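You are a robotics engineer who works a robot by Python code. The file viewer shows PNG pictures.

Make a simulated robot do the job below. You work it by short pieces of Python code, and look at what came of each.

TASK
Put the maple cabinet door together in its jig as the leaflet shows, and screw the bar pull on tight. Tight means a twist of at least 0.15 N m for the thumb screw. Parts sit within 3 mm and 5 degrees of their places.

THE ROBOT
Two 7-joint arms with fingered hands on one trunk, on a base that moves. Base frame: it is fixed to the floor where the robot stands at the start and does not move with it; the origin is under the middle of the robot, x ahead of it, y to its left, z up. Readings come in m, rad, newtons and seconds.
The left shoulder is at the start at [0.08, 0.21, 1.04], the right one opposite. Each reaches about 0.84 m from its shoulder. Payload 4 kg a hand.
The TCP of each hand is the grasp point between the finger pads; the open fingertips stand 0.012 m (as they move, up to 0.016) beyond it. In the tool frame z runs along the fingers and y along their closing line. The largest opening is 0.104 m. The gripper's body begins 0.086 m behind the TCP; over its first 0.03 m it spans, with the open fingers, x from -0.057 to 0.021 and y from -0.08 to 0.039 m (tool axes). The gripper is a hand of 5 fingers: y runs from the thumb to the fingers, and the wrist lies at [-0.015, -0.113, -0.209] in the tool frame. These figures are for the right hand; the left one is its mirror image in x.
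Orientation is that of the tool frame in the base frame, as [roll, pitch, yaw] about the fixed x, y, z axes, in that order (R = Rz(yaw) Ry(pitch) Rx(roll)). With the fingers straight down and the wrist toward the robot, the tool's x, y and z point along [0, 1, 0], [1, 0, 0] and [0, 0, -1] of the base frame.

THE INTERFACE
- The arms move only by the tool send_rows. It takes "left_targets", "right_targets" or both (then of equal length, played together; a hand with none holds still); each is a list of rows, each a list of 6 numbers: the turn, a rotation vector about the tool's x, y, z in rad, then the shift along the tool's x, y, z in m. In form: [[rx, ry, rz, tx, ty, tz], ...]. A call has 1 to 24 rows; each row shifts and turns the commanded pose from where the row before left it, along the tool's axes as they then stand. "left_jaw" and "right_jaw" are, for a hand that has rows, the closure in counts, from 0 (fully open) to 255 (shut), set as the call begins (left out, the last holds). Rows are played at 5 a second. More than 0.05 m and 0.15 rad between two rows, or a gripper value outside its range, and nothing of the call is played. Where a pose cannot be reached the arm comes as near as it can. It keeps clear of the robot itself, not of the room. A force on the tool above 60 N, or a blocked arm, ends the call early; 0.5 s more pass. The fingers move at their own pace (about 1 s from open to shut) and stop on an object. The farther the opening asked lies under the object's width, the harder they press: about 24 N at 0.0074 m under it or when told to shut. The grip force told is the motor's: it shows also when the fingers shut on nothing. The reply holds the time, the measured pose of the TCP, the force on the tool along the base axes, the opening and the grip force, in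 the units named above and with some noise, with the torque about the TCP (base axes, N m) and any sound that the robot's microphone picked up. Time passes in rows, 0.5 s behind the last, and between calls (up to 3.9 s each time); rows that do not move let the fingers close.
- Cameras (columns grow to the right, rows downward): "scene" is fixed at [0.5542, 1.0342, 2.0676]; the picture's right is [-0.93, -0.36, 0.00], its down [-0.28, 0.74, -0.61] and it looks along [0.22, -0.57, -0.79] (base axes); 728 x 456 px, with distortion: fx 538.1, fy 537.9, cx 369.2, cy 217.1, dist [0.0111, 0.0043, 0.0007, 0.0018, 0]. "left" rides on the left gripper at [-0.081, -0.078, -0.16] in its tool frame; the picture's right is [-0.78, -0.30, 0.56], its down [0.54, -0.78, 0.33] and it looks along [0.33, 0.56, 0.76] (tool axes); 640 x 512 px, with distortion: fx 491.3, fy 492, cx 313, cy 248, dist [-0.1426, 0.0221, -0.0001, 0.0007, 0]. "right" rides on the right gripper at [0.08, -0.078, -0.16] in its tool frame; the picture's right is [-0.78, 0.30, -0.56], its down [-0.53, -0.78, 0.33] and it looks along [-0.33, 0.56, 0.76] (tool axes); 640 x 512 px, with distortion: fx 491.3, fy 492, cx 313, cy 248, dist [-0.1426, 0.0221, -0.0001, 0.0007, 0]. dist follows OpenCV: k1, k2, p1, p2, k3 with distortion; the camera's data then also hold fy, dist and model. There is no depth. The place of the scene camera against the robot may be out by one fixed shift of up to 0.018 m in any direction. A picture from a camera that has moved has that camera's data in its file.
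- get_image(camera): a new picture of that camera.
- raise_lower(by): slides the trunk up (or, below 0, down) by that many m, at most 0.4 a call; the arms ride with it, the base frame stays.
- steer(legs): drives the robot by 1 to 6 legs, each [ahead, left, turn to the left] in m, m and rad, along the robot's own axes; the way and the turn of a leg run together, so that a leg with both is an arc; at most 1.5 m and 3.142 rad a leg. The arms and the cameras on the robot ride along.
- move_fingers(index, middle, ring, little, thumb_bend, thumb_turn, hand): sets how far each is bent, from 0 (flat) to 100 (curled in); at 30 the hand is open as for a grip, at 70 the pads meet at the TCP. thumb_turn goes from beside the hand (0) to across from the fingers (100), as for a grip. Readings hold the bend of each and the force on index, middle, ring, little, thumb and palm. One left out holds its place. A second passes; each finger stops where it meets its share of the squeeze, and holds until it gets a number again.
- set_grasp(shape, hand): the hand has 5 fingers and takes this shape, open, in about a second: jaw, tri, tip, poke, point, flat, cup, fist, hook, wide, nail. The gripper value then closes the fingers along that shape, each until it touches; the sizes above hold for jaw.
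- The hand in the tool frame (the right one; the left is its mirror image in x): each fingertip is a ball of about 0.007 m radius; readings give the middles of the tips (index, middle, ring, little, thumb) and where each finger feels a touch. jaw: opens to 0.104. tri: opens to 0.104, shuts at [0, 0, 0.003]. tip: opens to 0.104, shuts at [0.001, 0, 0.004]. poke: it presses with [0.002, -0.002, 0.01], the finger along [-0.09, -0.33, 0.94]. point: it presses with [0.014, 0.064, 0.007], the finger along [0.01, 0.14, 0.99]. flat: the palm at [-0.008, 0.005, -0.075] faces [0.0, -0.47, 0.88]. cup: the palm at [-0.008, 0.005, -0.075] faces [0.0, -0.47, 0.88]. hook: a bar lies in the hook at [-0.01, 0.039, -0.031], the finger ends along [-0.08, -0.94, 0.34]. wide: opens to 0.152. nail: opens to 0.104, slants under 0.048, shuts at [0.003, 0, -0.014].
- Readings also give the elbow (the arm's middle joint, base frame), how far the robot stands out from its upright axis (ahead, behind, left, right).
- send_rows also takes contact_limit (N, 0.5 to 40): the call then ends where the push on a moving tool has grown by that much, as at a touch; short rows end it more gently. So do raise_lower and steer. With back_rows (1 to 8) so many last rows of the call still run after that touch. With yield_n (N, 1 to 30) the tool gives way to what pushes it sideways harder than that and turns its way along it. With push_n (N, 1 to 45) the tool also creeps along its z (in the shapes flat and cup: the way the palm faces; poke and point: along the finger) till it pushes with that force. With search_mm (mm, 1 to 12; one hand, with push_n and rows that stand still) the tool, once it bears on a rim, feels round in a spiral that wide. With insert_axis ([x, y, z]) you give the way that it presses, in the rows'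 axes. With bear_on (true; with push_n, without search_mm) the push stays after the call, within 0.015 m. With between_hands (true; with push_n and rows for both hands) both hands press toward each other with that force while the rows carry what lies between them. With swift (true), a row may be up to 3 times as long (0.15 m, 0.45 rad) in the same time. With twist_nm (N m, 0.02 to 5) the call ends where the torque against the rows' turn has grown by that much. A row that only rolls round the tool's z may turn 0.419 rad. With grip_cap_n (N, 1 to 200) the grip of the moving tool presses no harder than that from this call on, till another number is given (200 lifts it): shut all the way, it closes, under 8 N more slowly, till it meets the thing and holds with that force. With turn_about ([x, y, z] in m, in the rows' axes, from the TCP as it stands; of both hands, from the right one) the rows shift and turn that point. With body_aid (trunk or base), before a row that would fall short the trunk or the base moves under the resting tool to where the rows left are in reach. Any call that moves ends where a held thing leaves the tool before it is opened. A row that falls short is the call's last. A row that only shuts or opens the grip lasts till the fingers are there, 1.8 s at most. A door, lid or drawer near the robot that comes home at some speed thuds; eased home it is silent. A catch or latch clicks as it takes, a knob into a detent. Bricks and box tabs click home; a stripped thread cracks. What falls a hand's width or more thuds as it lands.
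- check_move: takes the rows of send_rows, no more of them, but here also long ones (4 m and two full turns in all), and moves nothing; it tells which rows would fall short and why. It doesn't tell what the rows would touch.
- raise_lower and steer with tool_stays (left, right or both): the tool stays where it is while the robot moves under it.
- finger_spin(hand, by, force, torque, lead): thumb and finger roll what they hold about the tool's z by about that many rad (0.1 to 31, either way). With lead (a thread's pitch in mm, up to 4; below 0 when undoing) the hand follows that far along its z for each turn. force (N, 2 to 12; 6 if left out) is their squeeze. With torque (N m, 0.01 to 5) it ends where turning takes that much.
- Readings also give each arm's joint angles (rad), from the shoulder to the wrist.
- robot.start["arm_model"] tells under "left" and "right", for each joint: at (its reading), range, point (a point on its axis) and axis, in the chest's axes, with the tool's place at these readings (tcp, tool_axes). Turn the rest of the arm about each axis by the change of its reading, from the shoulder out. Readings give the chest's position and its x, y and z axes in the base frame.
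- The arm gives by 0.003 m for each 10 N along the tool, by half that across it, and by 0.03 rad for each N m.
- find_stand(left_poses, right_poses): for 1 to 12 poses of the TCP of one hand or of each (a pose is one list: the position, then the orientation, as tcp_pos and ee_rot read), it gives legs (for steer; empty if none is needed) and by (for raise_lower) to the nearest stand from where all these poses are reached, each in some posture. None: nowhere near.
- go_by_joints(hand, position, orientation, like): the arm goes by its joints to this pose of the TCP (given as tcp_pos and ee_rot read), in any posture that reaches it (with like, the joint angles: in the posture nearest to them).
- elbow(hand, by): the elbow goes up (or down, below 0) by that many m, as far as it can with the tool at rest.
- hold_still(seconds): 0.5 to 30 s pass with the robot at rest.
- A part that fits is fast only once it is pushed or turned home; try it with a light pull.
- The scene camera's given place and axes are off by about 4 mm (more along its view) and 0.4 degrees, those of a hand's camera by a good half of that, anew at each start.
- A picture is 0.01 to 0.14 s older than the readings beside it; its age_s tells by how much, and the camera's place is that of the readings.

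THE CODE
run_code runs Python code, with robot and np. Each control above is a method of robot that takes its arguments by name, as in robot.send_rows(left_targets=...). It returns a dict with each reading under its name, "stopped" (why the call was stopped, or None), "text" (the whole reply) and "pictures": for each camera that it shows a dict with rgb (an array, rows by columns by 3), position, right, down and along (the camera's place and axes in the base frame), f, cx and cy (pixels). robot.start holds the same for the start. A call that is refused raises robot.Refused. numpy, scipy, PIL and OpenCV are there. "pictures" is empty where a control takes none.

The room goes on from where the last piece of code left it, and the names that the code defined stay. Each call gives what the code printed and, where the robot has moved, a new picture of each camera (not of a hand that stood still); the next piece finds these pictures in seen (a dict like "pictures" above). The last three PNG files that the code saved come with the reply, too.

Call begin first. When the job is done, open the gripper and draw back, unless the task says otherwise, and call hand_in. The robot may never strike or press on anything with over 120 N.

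Request:
begin()

```text
The code runs in /workdir/runs/start0.
time: 0.0
left_tcp_pos: [0.5124, 0.2075, 1.1222]
left_ee_rot: [-3.14, 0.002, 1.57]
left_ft_force: [1.1, 0.2, -0.4]
left_torque: [0.0, 0.01, 0.0]
left_opening: 0.1035
left_grasp_force: 0.1
left_shape: jaw
left_bend: [30.0, 30.0, 30.0, 30.0, 30.0, 97.0]
left_finger forces: [0.0, 0.0, 0.1, 0.0, 0.1, 0.0]
left_fingertips: [[-0.0066, 0.0592, 0.0026], [0.0109, 0.0584, 0.004], [0.0281, 0.0602, 0.0], [0.0427, 0.0569, -0.0194], [0.0001, -0.0588, 0.0018]]
left_joint angles: [0.625, 1.819, -0.674, 1.417, 1.175, -2.014, 0.618]
left_elbow: [0.3119, 0.3923, 1.0981]
right_tcp_pos: [0.5672, -0.167, 1.1381]
right_ee_rot: [-3.139, 0.003, 1.571]
right_ft_force: [0.1, 0.4, 0.2]
right_torque: [-0.01, -0.02, -0.02]
right_opening: 0.1036
right_grasp_force: 0.0
right_shape: jaw
right_bend: [30.0, 30.0, 30.0, 30.0, 30.0, 97.0]
right_finger forces: [0.0, 0.0, 0.0, 0.0, 0.0, 0.0]
right_fingertips: [[0.0057, 0.0578, 0.0035], [-0.0114, 0.059, 0.0043], [-0.0276, 0.0591, 0.0003], [-0.0433, 0.057, -0.0191], [0.0002, -0.059, 0.0021]]
right_joint angles: [-0.447, 1.799, 0.545, 1.14, -0.869, -2.016, -0.368]
right_elbow: [0.344, -0.0734, 1.094]
trunk travel left (down, up): [-0.415, 0.425]
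robot x, y, heading: [0.0032, 0.0008, 0.002]
stands out: [0.644, 0.27, 0.471, 0.295]
chest position: [0.0038, 0.0007, 1.0398]
chest axes: [[1.0, 0.0, -0.0031], [0.0, 1.0, -0.0008], [0.0031, 0.0008, 1.0]]
at 0 s; pictures: scene, right, left
```

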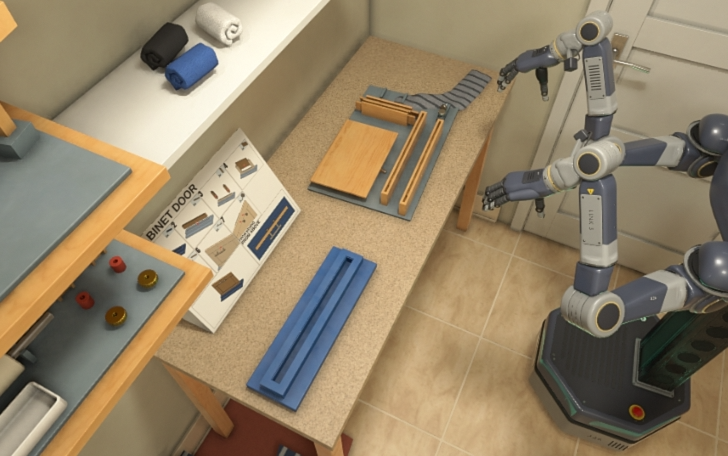

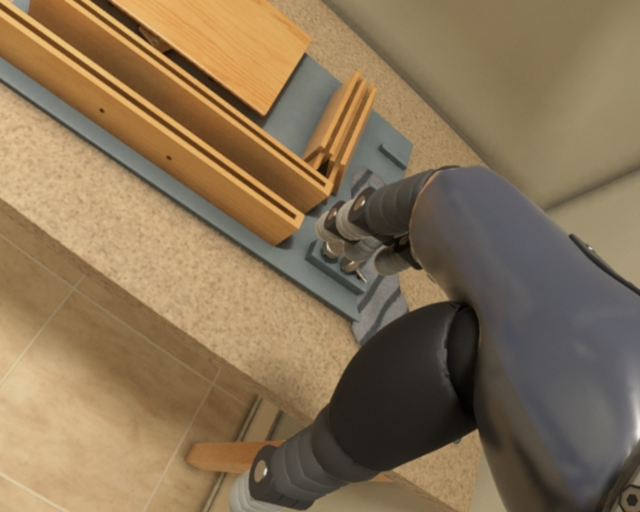

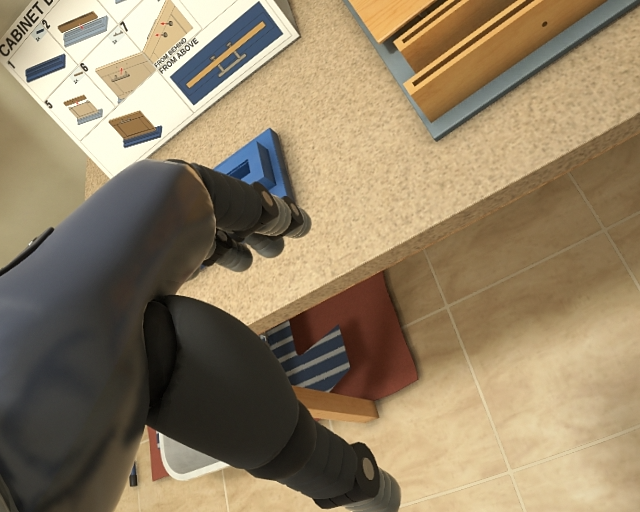

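```python
import numpy as np, cv2, json, os
from PIL import Image
s=robot.start
print(s.keys())
print(s['arm_model'])
for k,v in s['pictures'].items():
    print(k,{a:b for a,b in v.items() if a!='rgb'})
def crop(img,box,sc,name):
    x0,y0,x1,y1=box
    im=Image.fromarray(img[y0:y1,x0:x1]).resize((int((x1-x0)*sc),int((y1-y0)*sc)),Image.LANCZOS); im.save(name)
crop(s['pictures']['scene']['rgb'],(130,110,320,350),5,'a.png')
crop(s['pictures']['scene']['rgb'],(290,50,510,240),5,'b.png')
crop(s['pictures']['left']['rgb'],(0,0,320,200),4,'c.png')
```

```text
dict_keys(['stopped', 'text', 'time', 'left_tcp_pos', 'left_ee_rot', 'left_ft_force', 'left_torque', 'left_opening', 'left_grasp_force', 'left_shape', 'left_bend', 'left_finger forces', 'left_fingertips', 'left_joint angles', 'left_elbow', 'right_tcp_pos', 'right_ee_rot', 'right_ft_force', 'right_torque', 'right_opening', 'right_grasp_force', 'right_shape', 'right_bend', 'right_finger forces', 'right_fingertips', 'right_joint angles', 'right_elbow', 'trunk travel left (down, up)', 'robot x, y, heading', 'stands out', 'chest position', 'chest axes', 'pictures', 'arm_model'])
{'left': {'at': [0.62553, 1.81898, -0.67335, 1.41668, 1.17513, -2.01481, 0.61854], 'range': [[-1.8675, 1.8675], [-1.15192, 2.16421], [-2.56563, 2.56563], [0.03491, 2.56563], [-2.86234, 2.86234], [-2.00713, 2.00713], [-3.00197, 3.00197]], 'point': [[0.0766, 0.2091, 0.0705], [0.0768, 0.2092, 0.0005], [0.1474, 0.2603, 0.0229], [0.3081, 0.3918, 0.0599], [0.3245, 0.3284, 0.1329], [0.3908, 0.2214, 0.2934], [0.4332, 0.2215, 0.2377]], 'axis': [[-0.0031, -0.0008, 1.0], [0.5855, -0.8106, 0.0012], [-0.785, -0.5674, -0.2485], [0.5838, -0.5436, -0.6031], [-0.3252, 0.5241, -0.7871], [-0.4615, -0.8144, -0.3517], [-0.6057, -0.0003, 0.7957]], 'slides': [False, False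, False, False, False, False, False], 'tcp': [0.5053, 0.2065, 0.0847], 'tool_axes': [[0.0001, 1.0, 0.0005], [1.0, -0.0001, 0.0049], [0.0049, 0.0005, -1.0]]}, 'right': {'at': [-0.44593, 1.80031, 0.54507, 1.13883, -0.86952, -2.01568, -0.36861], 'range': [[-1.8675, 1.8675], [-1.15192, 2.16421], [-2.56563, 2.56563], [0.03491, 2.56563], [-2.86234, 2.86234], [-2.00713, 2.00713], [-3.00197, 3.00197]], 'point': [[0.0766, -0.2109, 0.0702], [0.0768, -0.2108, 0.0002], [0.1558, -0.173, 0.0209], [0.3392, -0.0738, 0.0527], [0.3629, -0.1173, 0.1373], [0.4463, -0.1838, 0.3112], [0.4887, -0.1838, 0.2555]], 'axis': [[0.0031, 0.0008, -1.0], [0.4313, -0.9022, 0.0006], [0.8779, 0.4198, 0.2305], [0.4768, -0.7202, -0.504], [0.4089, -0.3258, 0.8524], [-0.287, -0.9326, -0.2188], [0.606, 0.0002, -0.7955]], 'slides': [False, False, False, False, False, False, False], 'tcp': [0.5609, -0.1687, 0.1026], 'tool_axes': [[0.0003, 1.0, 0.0005], [1.0, -0.0003, 0.0052], [0.0052, 0.0005, -1.0]]}}
scene {'position': array([0.5542, 1.0342, 2.0676]), 'right': array([-0.9348, -0.3552,  0.    ]), 'down': array([-0.2816,  0.7411, -0.6096]), 'along': array([ 0.2165, -0.5698, -0.7927]), 'f': 538.1, 'cx': 369.2, 'cy': 217.1, 'fy': 537.9, 'dist': array([0.0111, 0.0043, 0.0007, 0.0018, 0.    ]), 'model': 'radial', 'age_s': 0.033}
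right {'position': array([ 0.4903, -0.0852,  1.2984]), 'right': array([ 0.2965, -0.776 ,  0.5567]), 'down': array([-0.7776, -0.5345, -0.3309]), 'along': array([ 0.5544, -0.3349, -0.7619]), 'f': 491.3, 'cx': 313.0, 'cy': 248.0, 'fy': 492.0, 'dist': array([-1.426e-01,  2.210e-02, -1.000e-04,  7.000e-04,  0.000e+00]), 'model': 'radial', 'age_s': 0.021}
left {'position': array([0.4338, 0.1283, 1.2814]), 'right': array([-0.2964, -0.777 , -0.5554]), 'down': array([-0.7777,  0.5339, -0.3318]), 'along': array([ 0.5544,  0.3336, -0.7625]), 'f': 491.3, 'cx': 313.0, 'cy': 248.0, 'fy': 492.0, 'dist': array([-1.426e-01,  2.210e-02, -1.000e-04,  7.000e-04,  0.000e+00]), 'model': 'radial', 'age_s': 0.04}
at 0 s; pictures: a.png, b.png, c.png
```

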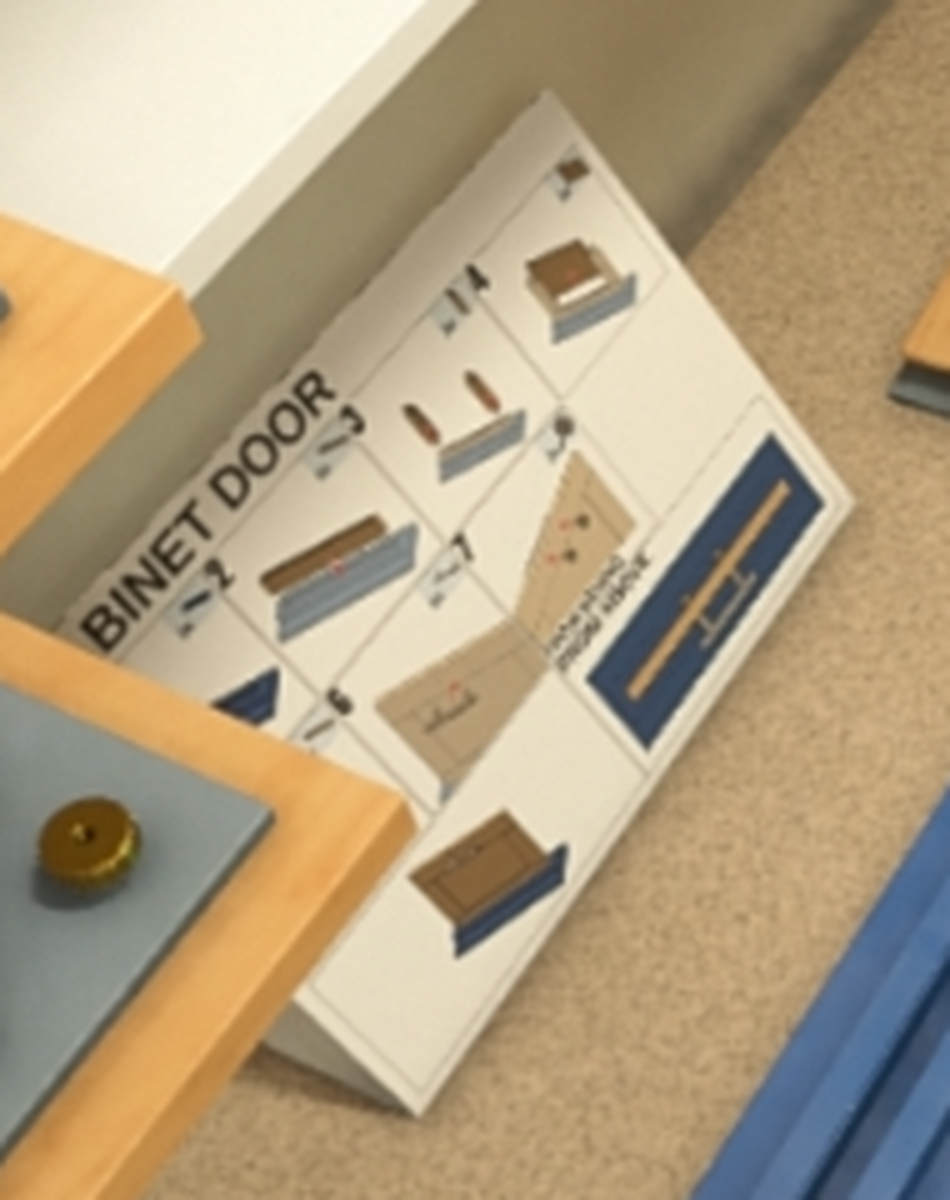

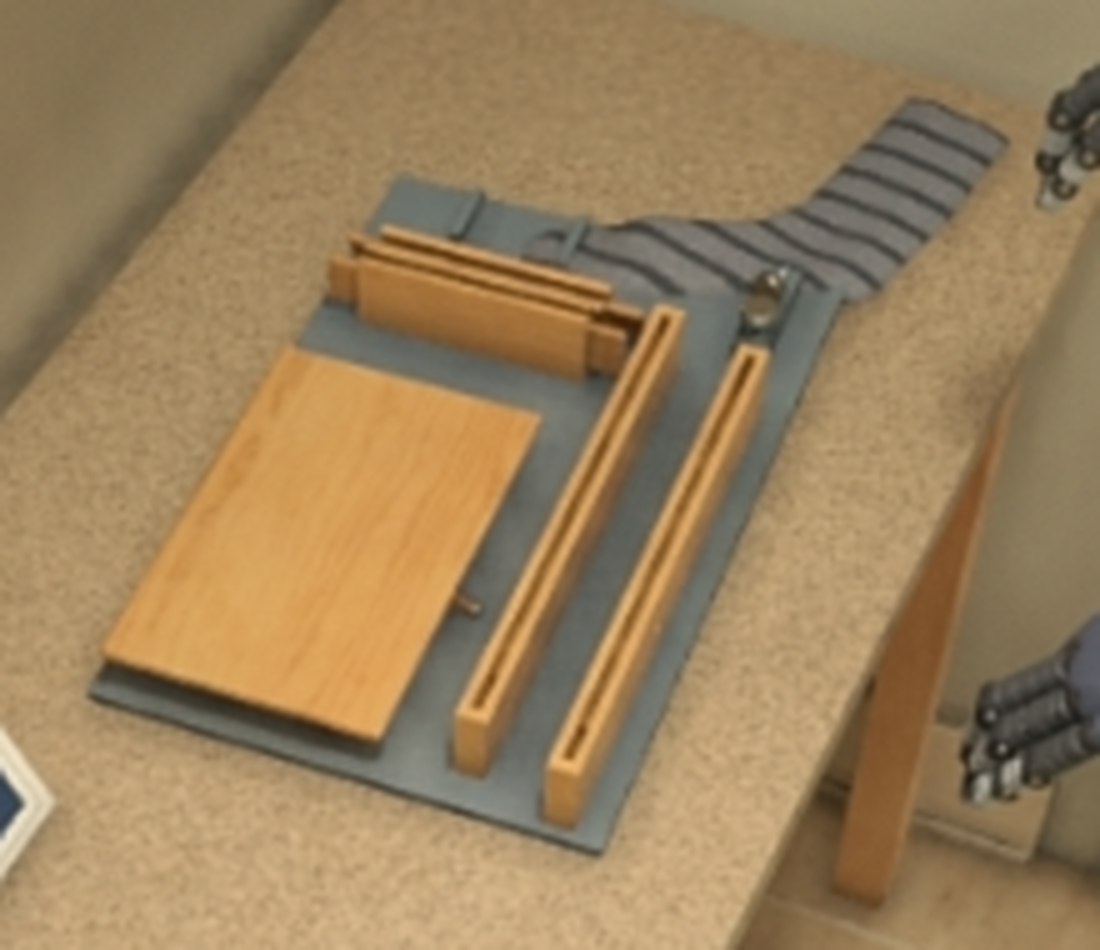

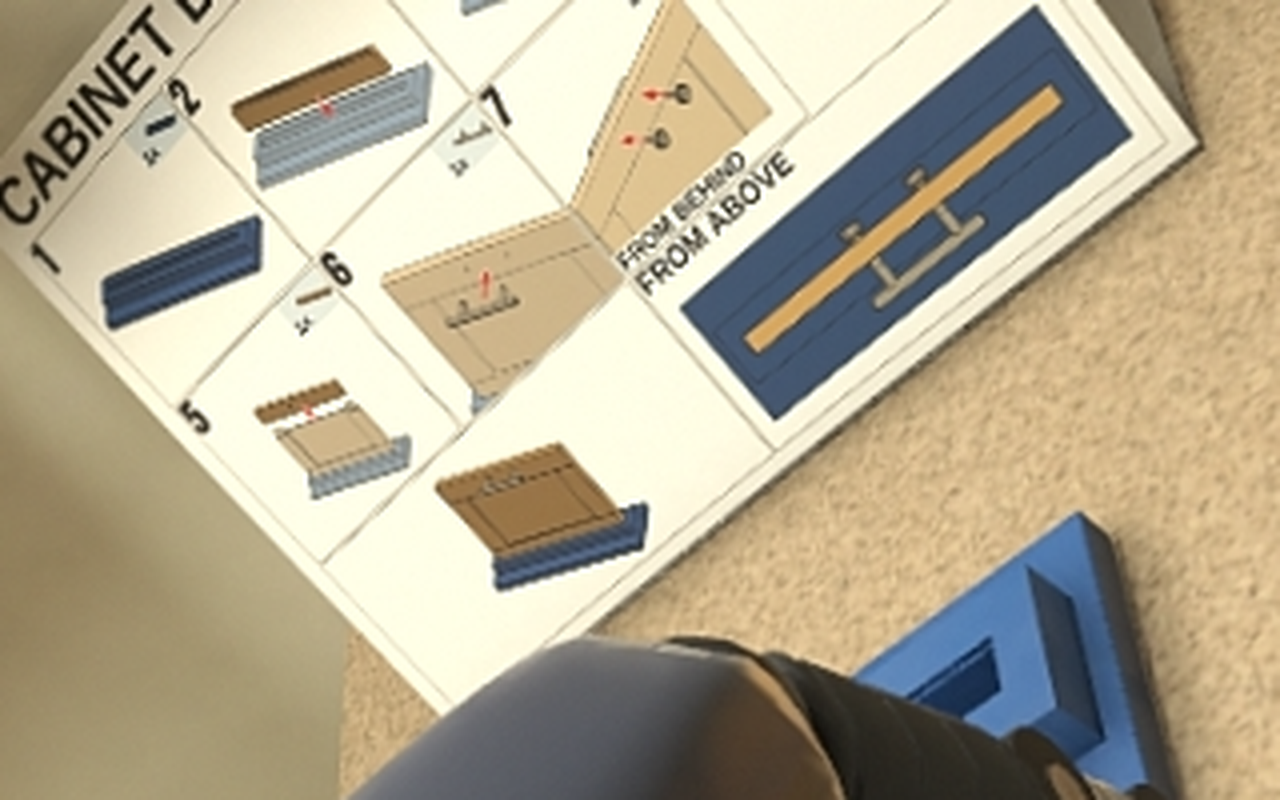

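```python
lib = r'''
import numpy as np, cv2
from PIL import Image, ImageDraw
from scipy.spatial.transform import Rotation as Rot
np.set_printoptions(precision=4, suppress=True, linewidth=160)
def rpy2R(r): return Rot.from_euler('xyz', r).as_matrix()
def R2rpy(R): return Rot.from_matrix(R).as_euler('xyz')
def rv(v): return Rot.from_rotvec(np.array(v,float)).as_matrix()
def Rx(a): return rv([np.radians(a),0,0])
def Ry(a): return rv([0,np.radians(a),0])
def Rz(a): return rv([0,0,np.radians(a)])
def nrm(v): v=np.array(v,float); return v/np.linalg.norm(v)
def Kof(c): return np.array([[c['f'],0,c['cx']],[0,c.get('fy',c['f']),c['cy']],[0,0,1.]])
def Rof(c):
    M=np.array([c['right'],c['down'],c['along']],float).T
    u,s,vt=np.linalg.svd(M); return u@vt
def ray(c,uv):
    p=cv2.undistortPointsIter(np.array([[uv]],float),Kof(c),np.array(c['dist'],float),None,None,(3,50,1e-9))[0,0]
    return np.array(c['position'],float), nrm(Rof(c)@np.array([p[0],p[1],1]))
def proj(c,P):
    P=np.atleast_2d(np.array(P,float)); Q=(P-np.array(c['position']))@Rof(c)
    uv,_=cv2.projectPoints(Q,np.zeros(3),np.zeros(3),Kof(c),np.array(c['dist'],float))
    return uv[:,0,:]
def onz(c,uv,z):
    o,d=ray(c,uv); return o+d*(z-o[2])/d[2]
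def onplane(c,uv,p,n):
    o,d=ray(c,uv); n=np.array(n,float); return o+d*np.dot(np.array(p)-o,n)/np.dot(d,n)
def tri(*obs):
    A=np.zeros((3,3));b=np.zeros(3);rs=[]
    for c,uv in obs:
        o,d=ray(c,uv);M=np.eye(3)-np.outer(d,d);A+=M;b+=M@o;rs.append((o,M))
    P=np.linalg.solve(A,b)
    return P,np.array([np.linalg.norm(M@(P-o)) for o,M in rs])
def crop(img,box,sc,name,grid=None,pts=None,lines=None):
    c=None
    if isinstance(img,dict): c=img; img=img['rgb']
    x0,y0,x1,y1=[int(v) for v in box]
    x0=max(x0,0);y0=max(y0,0);x1=min(x1,img.shape[1]);y1=min(y1,img.shape[0])
    im=Image.fromarray(img[y0:y1,x0:x1]).resize((int((x1-x0)*sc),int((y1-y0)*sc)),Image.BICUBIC)
    d=ImageDraw.Draw(im)
    T=lambda u,v:((u-x0+.5)*sc,(v-y0+.5)*sc)
    if grid:
        for x in range((x0//grid+1)*grid,x1,grid):
            X=T(x,0)[0]; d.line([(X,0),(X,8)],fill=(255,0,0)); d.text((X+2,8),str(x),fill=(255,0,0))
            for y in range((y0//grid+1)*grid,y1,grid):
                Y=T(0,y)[1]; d.ellipse([X-1,Y-1,X+1,Y+1],fill=(255,0,0))
        for y in range((y0//grid+1)*grid,y1,grid):
            Y=T(0,y)[1]; d.line([(0,Y),(8,Y)],fill=(255,0,0)); d.text((10,Y-5),str(y),fill=(255,0,0))
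    if pts is not None:
        for u,v in proj(c,pts):
            X,Y=T(u,v); d.line([(X-6,Y),(X+6,Y)],fill=(0,255,0)); d.line([(X,Y-6),(X,Y+6)],fill=(0,255,0))
    if lines is not None:
        for a,b in lines:
            PP=np.linspace(np.array(a,float),np.array(b,float),20)
            ok=((PP-c['position'])@Rof(c))[:,2]>0.02
            if ok.sum()>1: d.line([T(u,v) for u,v in proj(c,PP[ok])],fill=(0,255,0))
    im.save(name)
def ortho(c,origin,ax,ay,ra,rb,res,name=None,grid=0.01):
    """picture of the plane origin+a*ax+b*ay; a to the right, b upward"""
    origin=np.array(origin,float);ax=np.array(ax,float);ay=np.array(ay,float)
    a=np.arange(ra[0],ra[1],res);b=np.arange(rb[1],rb[0],-res)
    A,B=np.meshgrid(a,b)
    P=origin+A.reshape(-1,1)*ax+B.reshape(-1,1)*ay
    Q=(P-c['position'])@Rof(c); x=Q[:,0]/Q[:,2];y=Q[:,1]/Q[:,2];r2=x*x+y*y
    k1,k2,p1,p2,k3=c['dist'];f=1+k1*r2+k2*r2*r2
    u=(x*f+2*p1*x*y+p2*(r2+2*x*x))*c['f']+c['cx'];v=(y*f+p1*(r2+2*y*y)+2*p2*x*y)*c.get('fy',c['f'])+c['cy']
    bad=(Q[:,2]<0.01)|(r2>2.0);u[bad]=-10
    out=cv2.remap(c['rgb'],u.reshape(A.shape).astype(np.float32),v.reshape(A.shape).astype(np.float32),cv2.INTER_CUBIC)
    if name:
        im=Image.fromarray(out);d=ImageDraw.Draw(im)
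        if grid:
            ga=np.arange(np.ceil(ra[0]/grid),ra[1]/grid)*grid;gb=np.arange(np.ceil(rb[0]/grid),rb[1]/grid)*grid
            st=max(1,int(np.ceil(40/(grid/res))))
            for i,g in enumerate(ga):
                X=(g-ra[0])/res
                if round(g/grid)%st==0: d.text((X-10,2),'%.0f'%(g*1000),fill=(255,0,0))
                for h in gb:
                    Y=(rb[1]-h)/res; d.ellipse([X-1,Y-1,X+1,Y+1],fill=(255,0,0))
            for h in gb:
                if round(h/grid)%st==0: d.text((2,(rb[1]-h)/res-5),'%.0f'%(h*1000),fill=(255,0,0))
        im.save(name)
    return out
def topview(c,z,xr,yr,res,name,grid=0.01):
    # right = -y (labels are -y), up = +x
    return ortho(c,[0,0,z],[0,-1,0],[1,0,0],(-yr[1],-yr[0]),xr,res,name,grid)
CAM={'right':(np.array([0.08,-0.078,-0.16]),np.array([[-0.78,0.30,-0.56],[-0.53,-0.78,0.33],[-0.33,0.56,0.76]]).T),
     'left':(np.array([-0.081,-0.078,-0.16]),np.array([[-0.78,-0.30,0.56],[0.54,-0.78,0.33],[0.33,0.56,0.76]]).T)}
RD=np.array([[0,1,0],[1,0,0],[0,0,-1.]])
'''
open('lib.py','w').write(lib); exec(lib)
S=robot.start['pictures']
for h in ['left','right']:
    R=rpy2R(robot.start[h+'_ee_rot']);p=np.array(robot.start[h+'_tcp_pos'])
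    CAM[h]=(R.T@(S[h]['position']-p),R.T@Rof(S[h])); print(CAM[h])
print('tray corner',tri((S['scene'],(410,221)),(S['left'],(437,140))))
print('jig corner',tri((S['scene'],(376,264)),(S['left'],(270,128))))
print('leaflet corner',tri((S['scene'],(301,210)),(S['left'],(299,36))))
print('panel corner',tri((S['scene'],(398,132.5)),(S['right'],(265,113))))
print('panel corner',tri((S['scene'],(348,119)),(S['right'],(310,39))))
print('stile corner',tri((S['scene'],(444,120)),(S['right'],(298,229))))
```

```text
(array([-0.0796, -0.0788, -0.1589]), array([[-0.7761,  0.5339,  0.3356],
       [-0.2949, -0.7776,  0.5553],
       [ 0.5574,  0.332 ,  0.7609]]))
(array([ 0.0813, -0.0773, -0.1603]), array([[-0.7777, -0.5334, -0.3327],
       [ 0.2949, -0.7769,  0.5563],
       [-0.5552,  0.3345,  0.7615]]))
tray corner (array([0.7715, 0.1352, 0.8535]), array([0.0019, 0.0019]))
jig corner (array([0.8301, 0.3018, 0.9151]), array([0.0419, 0.0419]))
leaflet corner (array([1.075 , 0.2123, 0.8592]), array([0.0012, 0.0012]))
panel corner (array([ 0.9061, -0.148 ,  0.8957]), array([0.0034, 0.0034]))
panel corner (array([ 1.0759, -0.1505,  0.8944]), array([0.0038, 0.0038]))
stile corner (array([ 0.7839, -0.234 ,  0.9132]), array([0.0039, 0.0039]))
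at 0 s; pictures: none, as the robot has not moved
```

```python
topview(S['scene'],0.85,(0.55,1.35),(-0.6,0.85),0.001,'a.png',grid=0.05)
crop(S['right'],(230,50,450,360),4,'b.png',grid=20)
crop(S['right'],(0,0,320,260),4,'c.png',grid=20)
```

```text
at 0 s; pictures: a.png, b.png, c.png
```

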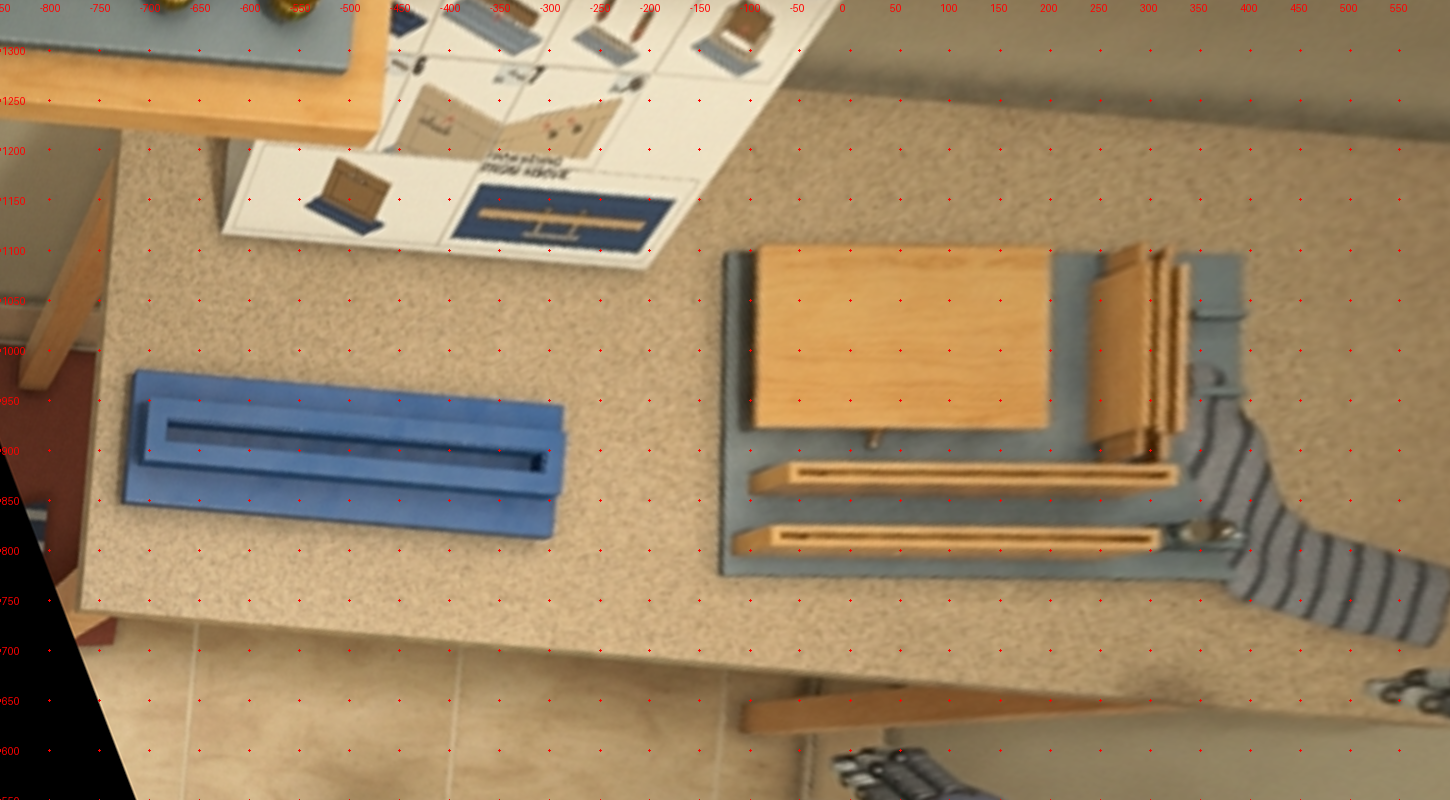

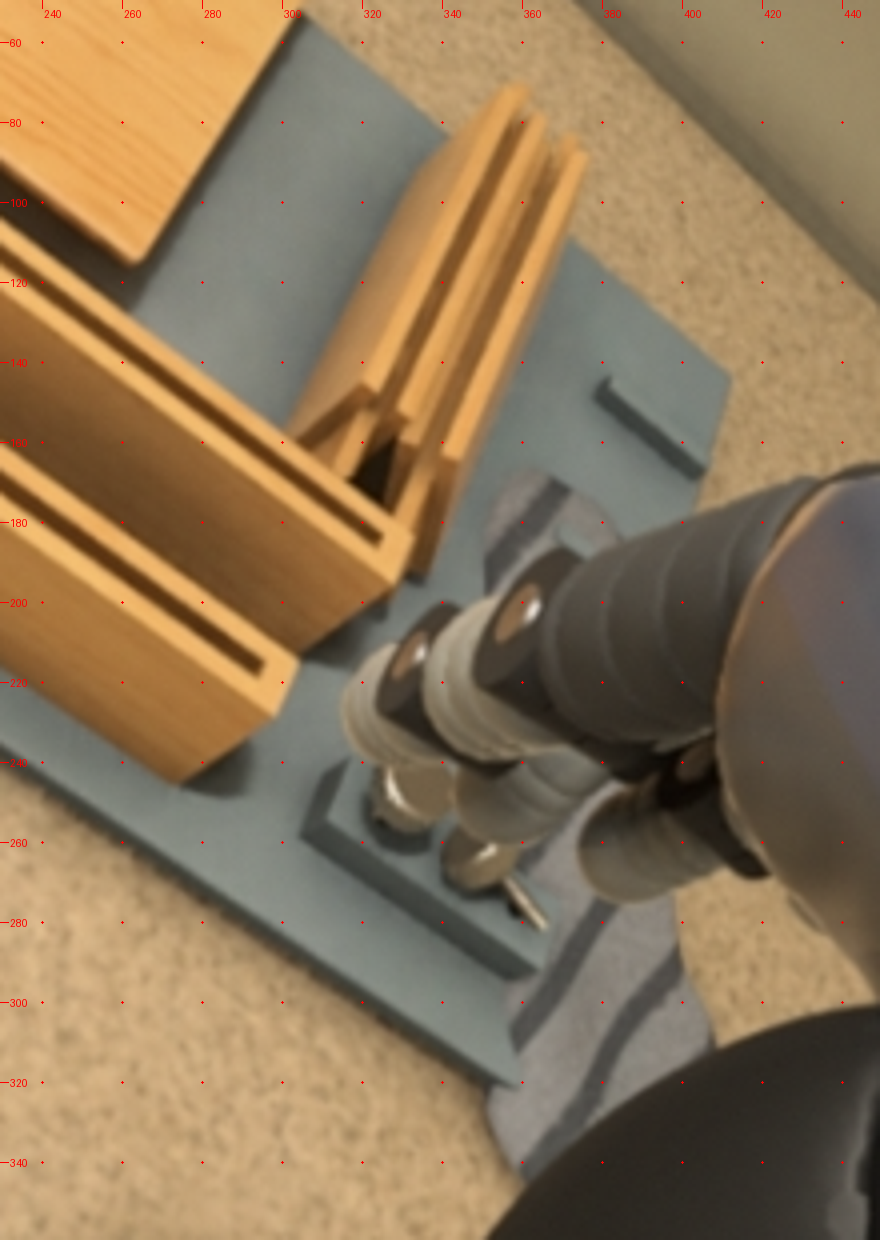

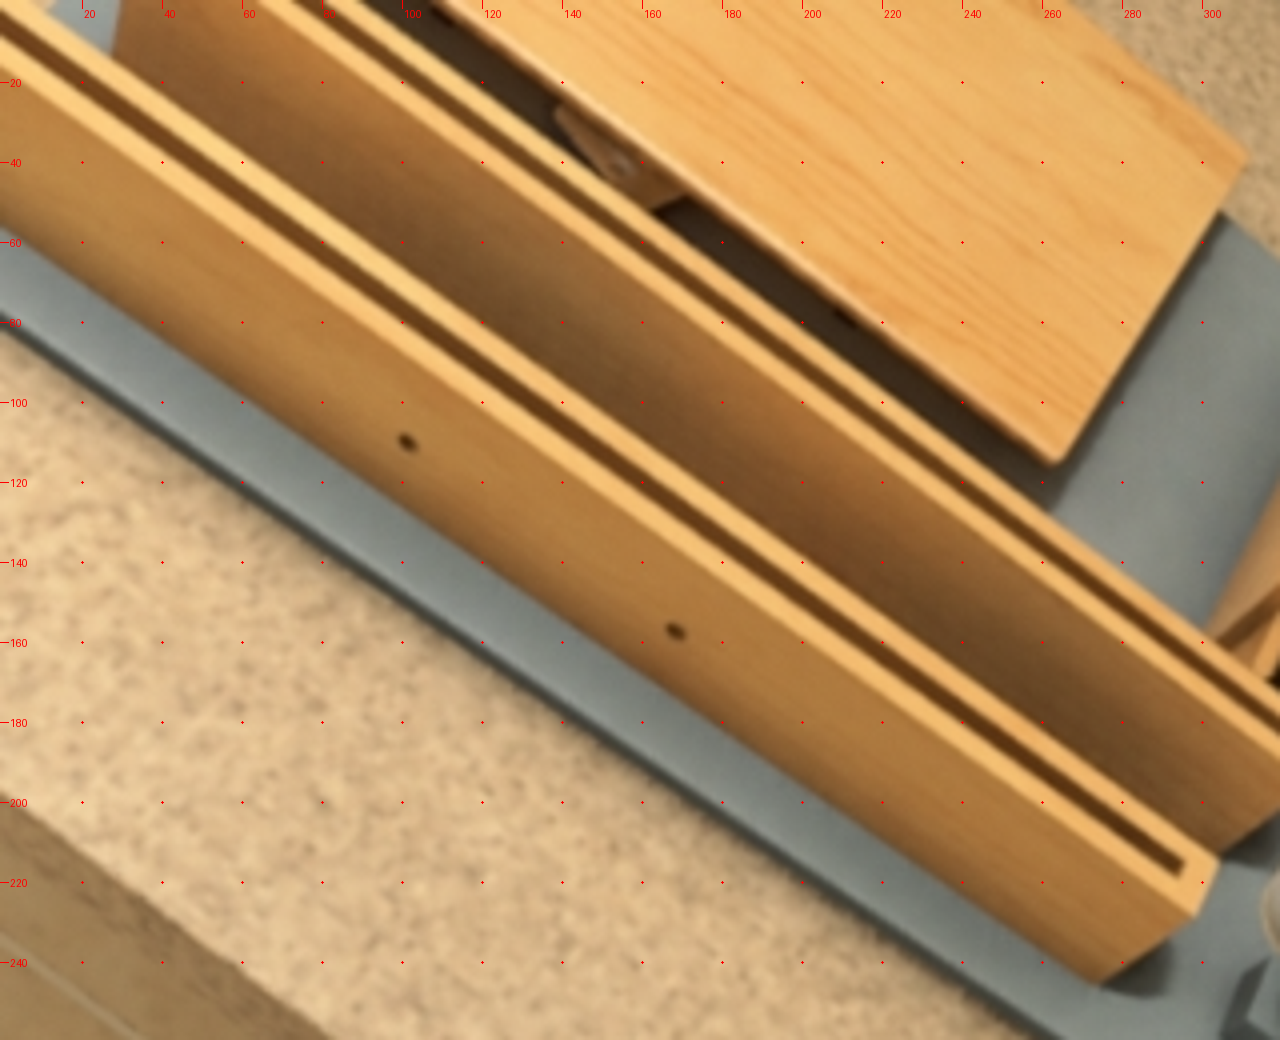

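```python
lib2 = r'''
G={'L':robot.start,'log':[]}
def upd(r):
    G['L']=r; G['log'].append({k:v for k,v in r.items() if k not in('pictures',)})
    ex=[l for l in r['text'].split('\n') if not any(l.startswith(k) for k in ('left_','right_','time','trunk travel','robot x','stands out','chest ')) and l.strip()]
    if ex or r.get('stopped'): print('  >>',r.get('stopped'),'|',' / '.join(ex))
    return r
def pose(h):
    L=G['L']; return np.array(L[h+'_tcp_pos'],float), rpy2R(L[h+'_ee_rot'])
def st(h=None,full=False):
    L=G['L']
    for k in ([h] if h else ['left','right']):
        p,R=pose(k)
        print(k,'p',p,'z',R[:,2].round(3),'y',R[:,1].round(3),'F',L[k+'_ft_force'],'T',L[k+'_torque'],'open',L[k+'_opening'],'g',L[k+'_grasp_force'],'ff',L[k+'_finger forces'])
        if full: print('   q',L[k+'_joint angles'],'elbow',L[k+'_elbow'],'bend',L[k+'_bend'],'\n   tips',L[k+'_fingertips'],L.get(k+'_touches',''))
    if full or not h: print('base',L['robot x, y, heading'],'chest',L['chest position'],'t',L['time'])
def nsteps(p0,R0,p1,R1,step,rstep):
    return max(1,int(np.ceil(max(np.linalg.norm(p1-p0)/step,np.linalg.norm(Rot.from_matrix(R0.T@R1).as_rotvec())/rstep))))
def mkrows(p0,R0,p1,R1,n,about=None):
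    w=Rot.from_matrix(R0.T@R1).as_rotvec(); rows=[]; pp,RR=p0,R0
    a=np.zeros(3) if about is None else np.array(about,float)
    c0=p0+R0@a;c1=p1+R1@a
    for i in range(1,n+1):
        R=R0@rv(w*i/n); p=c0+(c1-c0)*i/n-R@a
        rows.append([float(x) for x in list(w/n)+list(RR.T@(p-pp))]); pp,RR=p,R
    return rows
def send(h,rows,jaw=None,**kw):
    a={h+'_targets':rows}
    if jaw is not None: a[h+'_jaw']=int(jaw)
    return upd(robot.send_rows(**a,**kw))
def chk(h,p,R,frm=None):
    p0,R0=pose(h); r=robot.check_move(**{h+'_targets':mkrows(p0,R0,np.array(p,float),R,12)}); return r['text']
def mv(h,p=None,R=None,d=None,step=0.03,rstep=0.1,jaw=None,about=None,tail=0,**kw):
    p0,R0=pose(h)
    p1=p0.copy() if p is None else np.array(p,float)
    if d is not None: p1=p1+np.array(d,float)
    R1=R0 if R is None else R
    n=nsteps(p0,R0,p1,R1,step,rstep); rows=mkrows(p0,R0,p1,R1,n,about)+[[0.]*6]*tail
    for i in range(0,len(rows),24):
        r=send(h,rows[i:i+24],jaw,**kw)
        if r['stopped']: break
    pe,Re=pose(h); e=np.linalg.norm(pe-p1); er=np.linalg.norm(Rot.from_matrix(Re.T@R1).as_rotvec())
    if e>0.003 or er>0.03: print('  mv',h,'off by',(pe-p1).round(4),round(er,3))
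    return r
def rel(h,d,step=0.02,jaw=None,tail=0,**kw):
    p0,R0=pose(h); d=np.array(d,float); n=max(1,int(np.ceil(np.linalg.norm(d)/step-1e-6)))
    rows=[[0.,0.,0.]+[float(x) for x in R0.T@d/n]]*n+[[0.]*6]*tail
    for i in range(0,len(rows),24):
        r=send(h,rows[i:i+24],jaw,**kw)
        if r['stopped']: break
    return r
def grip(h,jaw,n=3,**kw): return send(h,[[0.]*6]*n,jaw,**kw)
def jw(w): return int(round(np.clip(255*(1-w/0.104),0,255)))
def pic(c):
    r=robot.get_image(camera=c)
    return r['pictures'][c] if 'pictures' in r else r
def campose(h,cp,look,up):
    """tool pose for camera at cp looking at point look, image up approx along up"""
    z=nrm(np.array(look)-np.array(cp)); x=nrm(np.cross(-np.array(up,float),z)); y=np.cross(z,x)
    Rc=np.array([x,y,z]).T; R=Rc@CAM[h][1].T; return np.array(cp)-R@CAM[h][0],R
'''
open('lib2.py','w').write(lib2); exec(lib2)
r=upd(robot.raise_lower(by=0.2)); st(full=True)
print(r['text'])
```

```text
left p [0.5137 0.2091 1.3185] z [-0.004 -0.002 -1.   ] y [ 1.    -0.001 -0.004] F [0.4, 0.1, 0.4] T [0.0, 0.04, 0.01] open 0.1035 g 0.1 ff [0.1, 0.0, 0.1, 0.0, 0.1, 0.0]
   q [0.623, 1.822, -0.67, 1.41, 1.175, -2.018, 0.616] elbow [0.3122, 0.3937, 1.2983] bend [30.0, 30.0, 30.0, 30.0, 30.0, 97.0] 
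   tips [[-0.0066, 0.0592, 0.0026], [0.0109, 0.0584, 0.004], [0.0281, 0.0602, 0.0], [0.0427, 0.0569, -0.0194], [0.0001, -0.0588, 0.0018]] 
right p [ 0.5672 -0.1656  1.3381] z [-0.005 -0.003 -1.   ] y [ 1.     0.    -0.005] F [-0.5, 0.1, 0.0] T [0.04, -0.04, 0.02] open 0.1036 g 0.0 ff [0.2, 0.0, 0.0, 0.1, 0.1, 0.1]
   q [-0.445, 1.803, 0.541, 1.134, -0.869, -2.019, -0.367] elbow [0.3405, -0.0733, 1.2895] bend [30.0, 30.0, 30.0, 30.0, 30.0, 97.0] 
   tips [[0.0057, 0.0578, 0.0035], [-0.0114, 0.059, 0.0043], [-0.0276, 0.0591, 0.0003], [-0.0433, 0.057, -0.0191], [0.0002, -0.059, 0.0021]] 
base [0.0032, 0.0008, 0.002] chest [0.0043, 0.0005, 1.2379] t 3.1
time: 3.1
left_tcp_pos: [0.5137, 0.2091, 1.3185]
left_ee_rot: [-3.138, 0.002, 1.57]
left_ft_force: [0.4, 0.1, 0.4]
left_torque: [0.0, 0.04, 0.01]
left_opening: 0.1035
left_grasp_force: 0.1
left_shape: jaw
left_bend: [30.0, 30.0, 30.0, 30.0, 30.0, 97.0]
left_finger forces: [0.1, 0.0, 0.1, 0.0, 0.1, 0.0]
left_fingertips: [[-0.0066, 0.0592, 0.0026], [0.0109, 0.0584, 0.004], [0.0281, 0.0602, 0.0], [0.0427, 0.0569, -0.0194], [0.0001, -0.0588, 0.0018]]
left_joint angles: [0.623, 1.822, -0.67, 1.41, 1.175, -2.018, 0.616]
left_elbow: [0.3122, 0.3937, 1.2983]
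right_tcp_pos: [0.5672, -0.1656, 1.3381]
right_ee_rot: [-3.137, 0.003, 1.571]
right_ft_force: [-0.5, 0.1, 0.0]
right_torque: [0.04, -0.04, 0.02]
right_opening: 0.1036
right_grasp_force: 0.0
right_shape: jaw
right_bend: [30.0, 30.0, 30.0, 30.0, 30.0, 97.0]
right_finger forces: [0.2, 0.0, 0.0, 0.1, 0.1, 0.1]
right_fingertips: [[0.0057, 0.0578, 0.0035], [-0.0114, 0.059, 0.0043], [-0.0276, 0.0591, 0.0003], [-0.0433, 0.057, -0.0191], [0.0002, -0.059, 0.0021]]
right_joint angles: [-0.445, 1.803, 0.541, 1.134, -0.869, -2.019, -0.367]
right_elbow: [0.3405, -0.0733, 1.2895]
trunk travel left (down, up): [-0.615, 0.225]
robot x, y, heading: [0.0032, 0.0008, 0.002]
stands out: [0.645, 0.27, 0.47, 0.295]
chest position: [0.0043, 0.0005, 1.2379]
chest axes: [[1.0, 0.0, -0.0034], [0.0, 1.0, -0.0008], [0.0034, 0.0008, 1.0]]
at 3 s; pictures: scene, right, left
```

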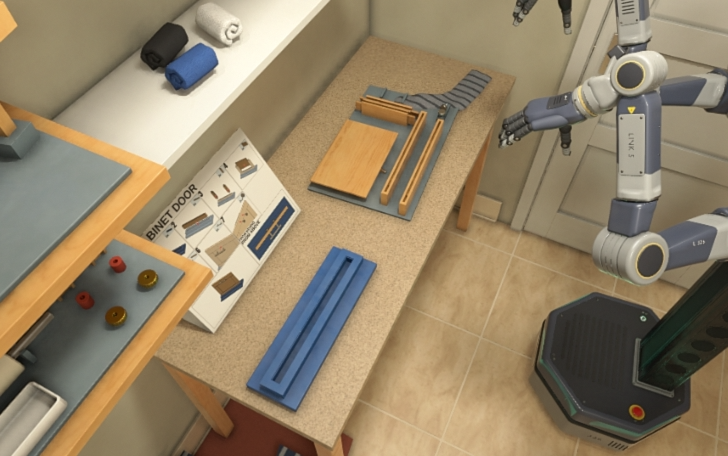

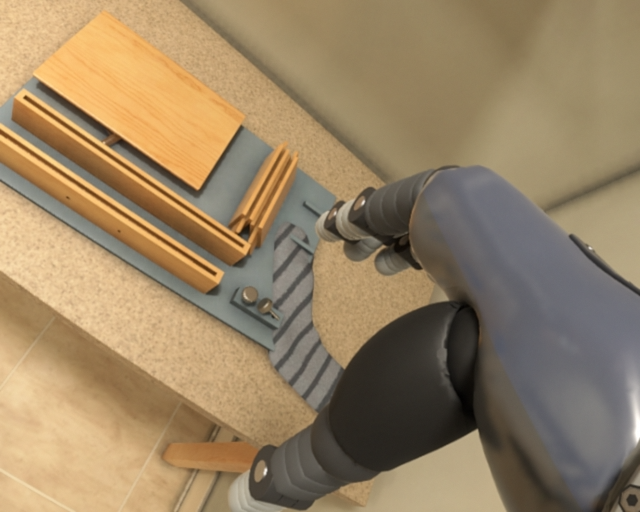

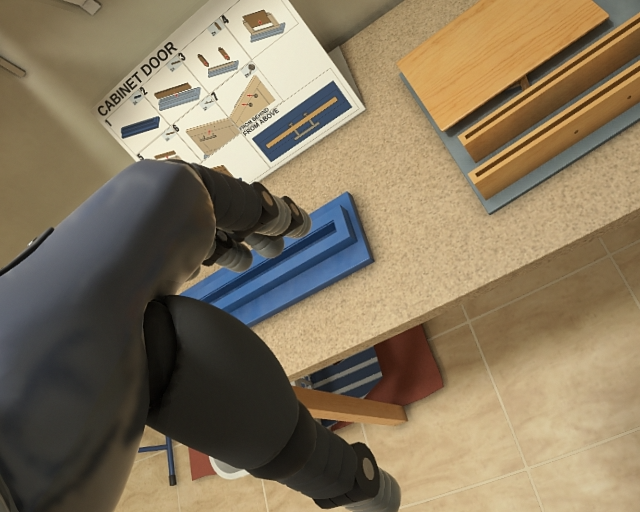

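```python
V={'s0':S['scene'],'l0':S['left'],'r0':S['right'],'l1':seen['left'],'r1':seen['right']}
R=Ry(-45)@RD
print(chk('left',[0.55,0.21,1.33],R)); print(chk('right',[0.58,-0.17,1.33],R))
mv('left',[0.55,0.21,1.33],R); mv('right',[0.58,-0.17,1.33],R); st(full=True)
```

```text
every row is in reach
left fingertips at the last pose, as now bent (base frame): [[0.59, 0.203, 1.372], [0.592, 0.22, 1.372], [0.59, 0.237, 1.376], [0.574, 0.252, 1.387], [0.507, 0.209, 1.29]]
every row is in reach
right fingertips at the last pose, as now bent (base frame): [[0.623, -0.167, 1.371], [0.624, -0.184, 1.371], [0.621, -0.201, 1.373], [0.606, -0.216, 1.385], [0.539, -0.173, 1.288]]
  >> None | left joints allow a turn about the tool's z of: [1.571, -0.873]
  mv left off by [-0.0042 -0.0025  0.0046] 0.004
  >> None | right joints allow a turn about the tool's z of: [2.094, -1.047]
  mv right off by [-0.0027 -0.0024  0.0017] 0.003
left p [0.5459 0.2079 1.3346] z [ 0.708  0.001 -0.706] y [ 0.706 -0.001  0.708] F [-0.7, 0.6, 0.5] T [0.02, 0.03, -0.02] open 0.1035 g 0.0 ff [0.0, 0.1, 0.0, 0.0, 0.1, 0.0]
   q [0.878, 1.496, -0.812, 2.039, 0.635, -1.421, 0.82] elbow [0.2594, 0.4508, 1.2128] bend [30.0, 30.0, 30.0, 30.0, 30.0, 97.0] 
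   tips [[-0.0066, 0.0592, 0.0026], [0.0109, 0.0584, 0.004], [0.0281, 0.0602, 0.0], [0.0427, 0.0569, -0.0194], [0.0001, -0.0588, 0.0018]] 
right p [ 0.5773 -0.1724  1.3317] z [ 0.707  0.    -0.707] y [0.707 0.003 0.707] F [0.2, 0.0, 0.2] T [-0.04, -0.04, 0.0] open 0.1037 g 0.1 ff [0.1, 0.1, 0.0, 0.1, 0.2, 0.0]
   q [-0.717, 1.339, 0.682, 1.939, -0.504, -1.433, -0.607] elbow [0.2918, -0.0101, 1.1671] bend [30.0, 30.0, 30.0, 30.0, 30.0, 97.0] 
   tips [[0.0057, 0.0578, 0.0035], [-0.0114, 0.059, 0.0043], [-0.0276, 0.0591, 0.0003], [-0.0433, 0.057, -0.0191], [0.0002, -0.059, 0.0021]] 
base [0.0032, 0.0008, 0.002] chest [0.0041, 0.0016, 1.2487] t 8.6
at 9 s; pictures: scene, right, left
```

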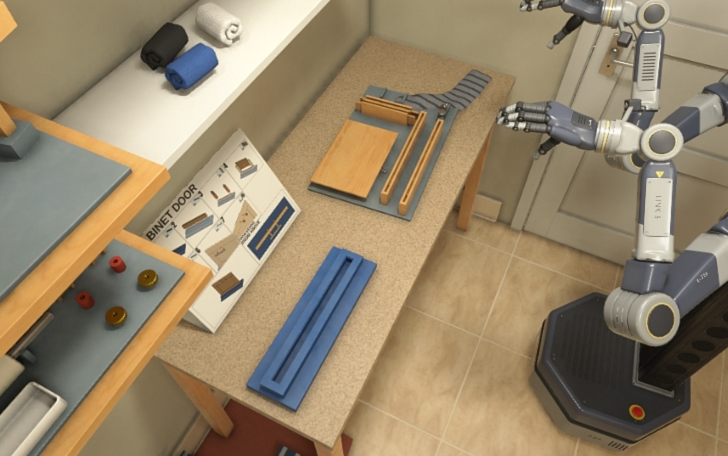

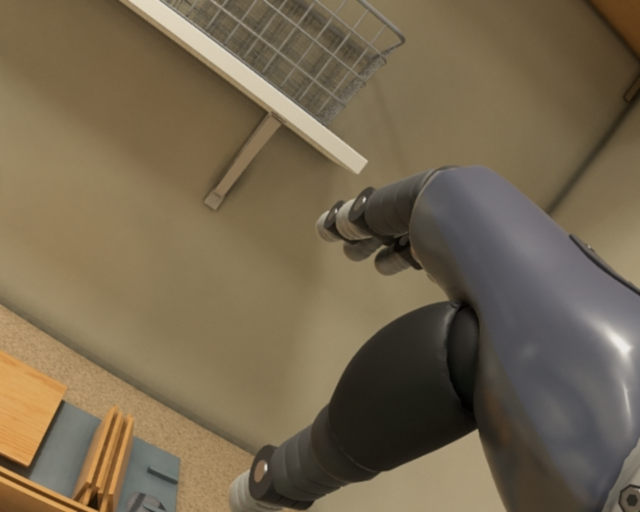

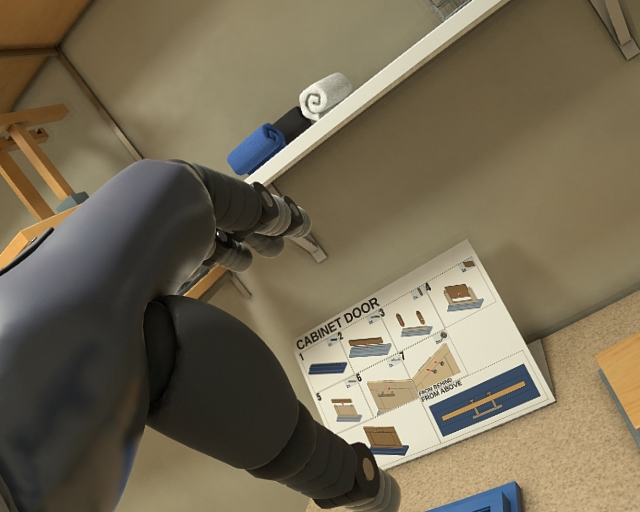

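```python
V['l2']=seen['left'];V['r2']=seen['right']
print('white towel',tri((S['scene'],(217,22)),(V['l2'],(326,97))))
print('blue towel',tri((S['scene'],(190,66)),(V['l2'],(257,150))))
print('leaflet top right',tri((S['scene'],(239,128)),(V['l2'],(467,239))))
print('leaflet bottom right',tri((S['scene'],(301,210)),(V['l2'],(555,401)),(V['l1'],(366,111))))
print('leaflet top left',tri((V['l2'],(293,342)),(V['l1'],(96,107))))
print('jig corner',tri((S['scene'],(376,264)),(V['l1'],(374,262))))
print('grey block',tri((S['scene'],(15,140)),(V['l2'],(72,202))))
for z in [1.35,1.4,1.45]:
    print(z,onz(S['scene'],(165,167),z),onz(S['scene'],(325,0),z),onz(V['l2'],(490,0),z),onz(V['l2'],(250,178),z),onz(V['r2'],(367,161),z))
for z in [1.2,1.3,1.4,1.5]:
    print(z,onz(S['scene'],(168,171),z),onz(S['scene'],(212,272),z))
crop(V['l2'],(280,230,570,470),4,'a.png')
```

```text
white towel (array([1.1788, 0.2432, 1.4558]), array([0.0009, 0.0009]))
blue towel (array([1.1535, 0.3819, 1.4559]), array([0.0021, 0.0021]))
leaflet top right (array([1.2294, 0.197 , 1.1158]), array([0.0019, 0.0019]))
leaflet bottom right (array([1.0752, 0.2103, 0.8545]), array([0.003 , 0.0002, 0.0032]))
leaflet top left (array([1.263 , 0.6063, 1.1153]), array([0.0029, 0.0029]))
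jig corner (array([0.8056, 0.3115, 0.8628]), array([0.0056, 0.0056]))
grey block (array([1.142 , 0.732 , 1.5984]), array([0.0073, 0.0073]))
1.35 [1.137  0.5427 1.35  ] [ 1.0883 -0.0672  1.35  ] [-0.6471  0.3434  1.35  ] [-0.4298 -0.1775  1.35  ] [-0.1723  0.1019  1.35  ]
1.4 [1.0964 0.5769 1.4   ] [1.0511 0.0096 1.4   ] [0.6228 0.0764 1.4   ] [0.5712 0.2002 1.4   ] [ 0.5886 -0.1506  1.4   ]
1.45 [1.0558 0.6112 1.45  ] [1.0138 0.0863 1.45  ] [ 1.8927 -0.1906  1.45  ] [1.5721 0.578  1.45  ] [ 1.3494 -0.403   1.45  ]
1.2 [1.2459 0.4477 1.2   ] [1.022 0.638 1.2  ]
1.3 [1.1662 0.5153 1.3   ] [0.9681 0.6836 1.3   ]
1.4 [1.0865 0.5829 1.4   ] [0.9142 0.7293 1.4   ]
1.5 [1.0067 0.6505 1.5   ] [0.8603 0.775  1.5   ]
at 9 s; pictures: a.png
```

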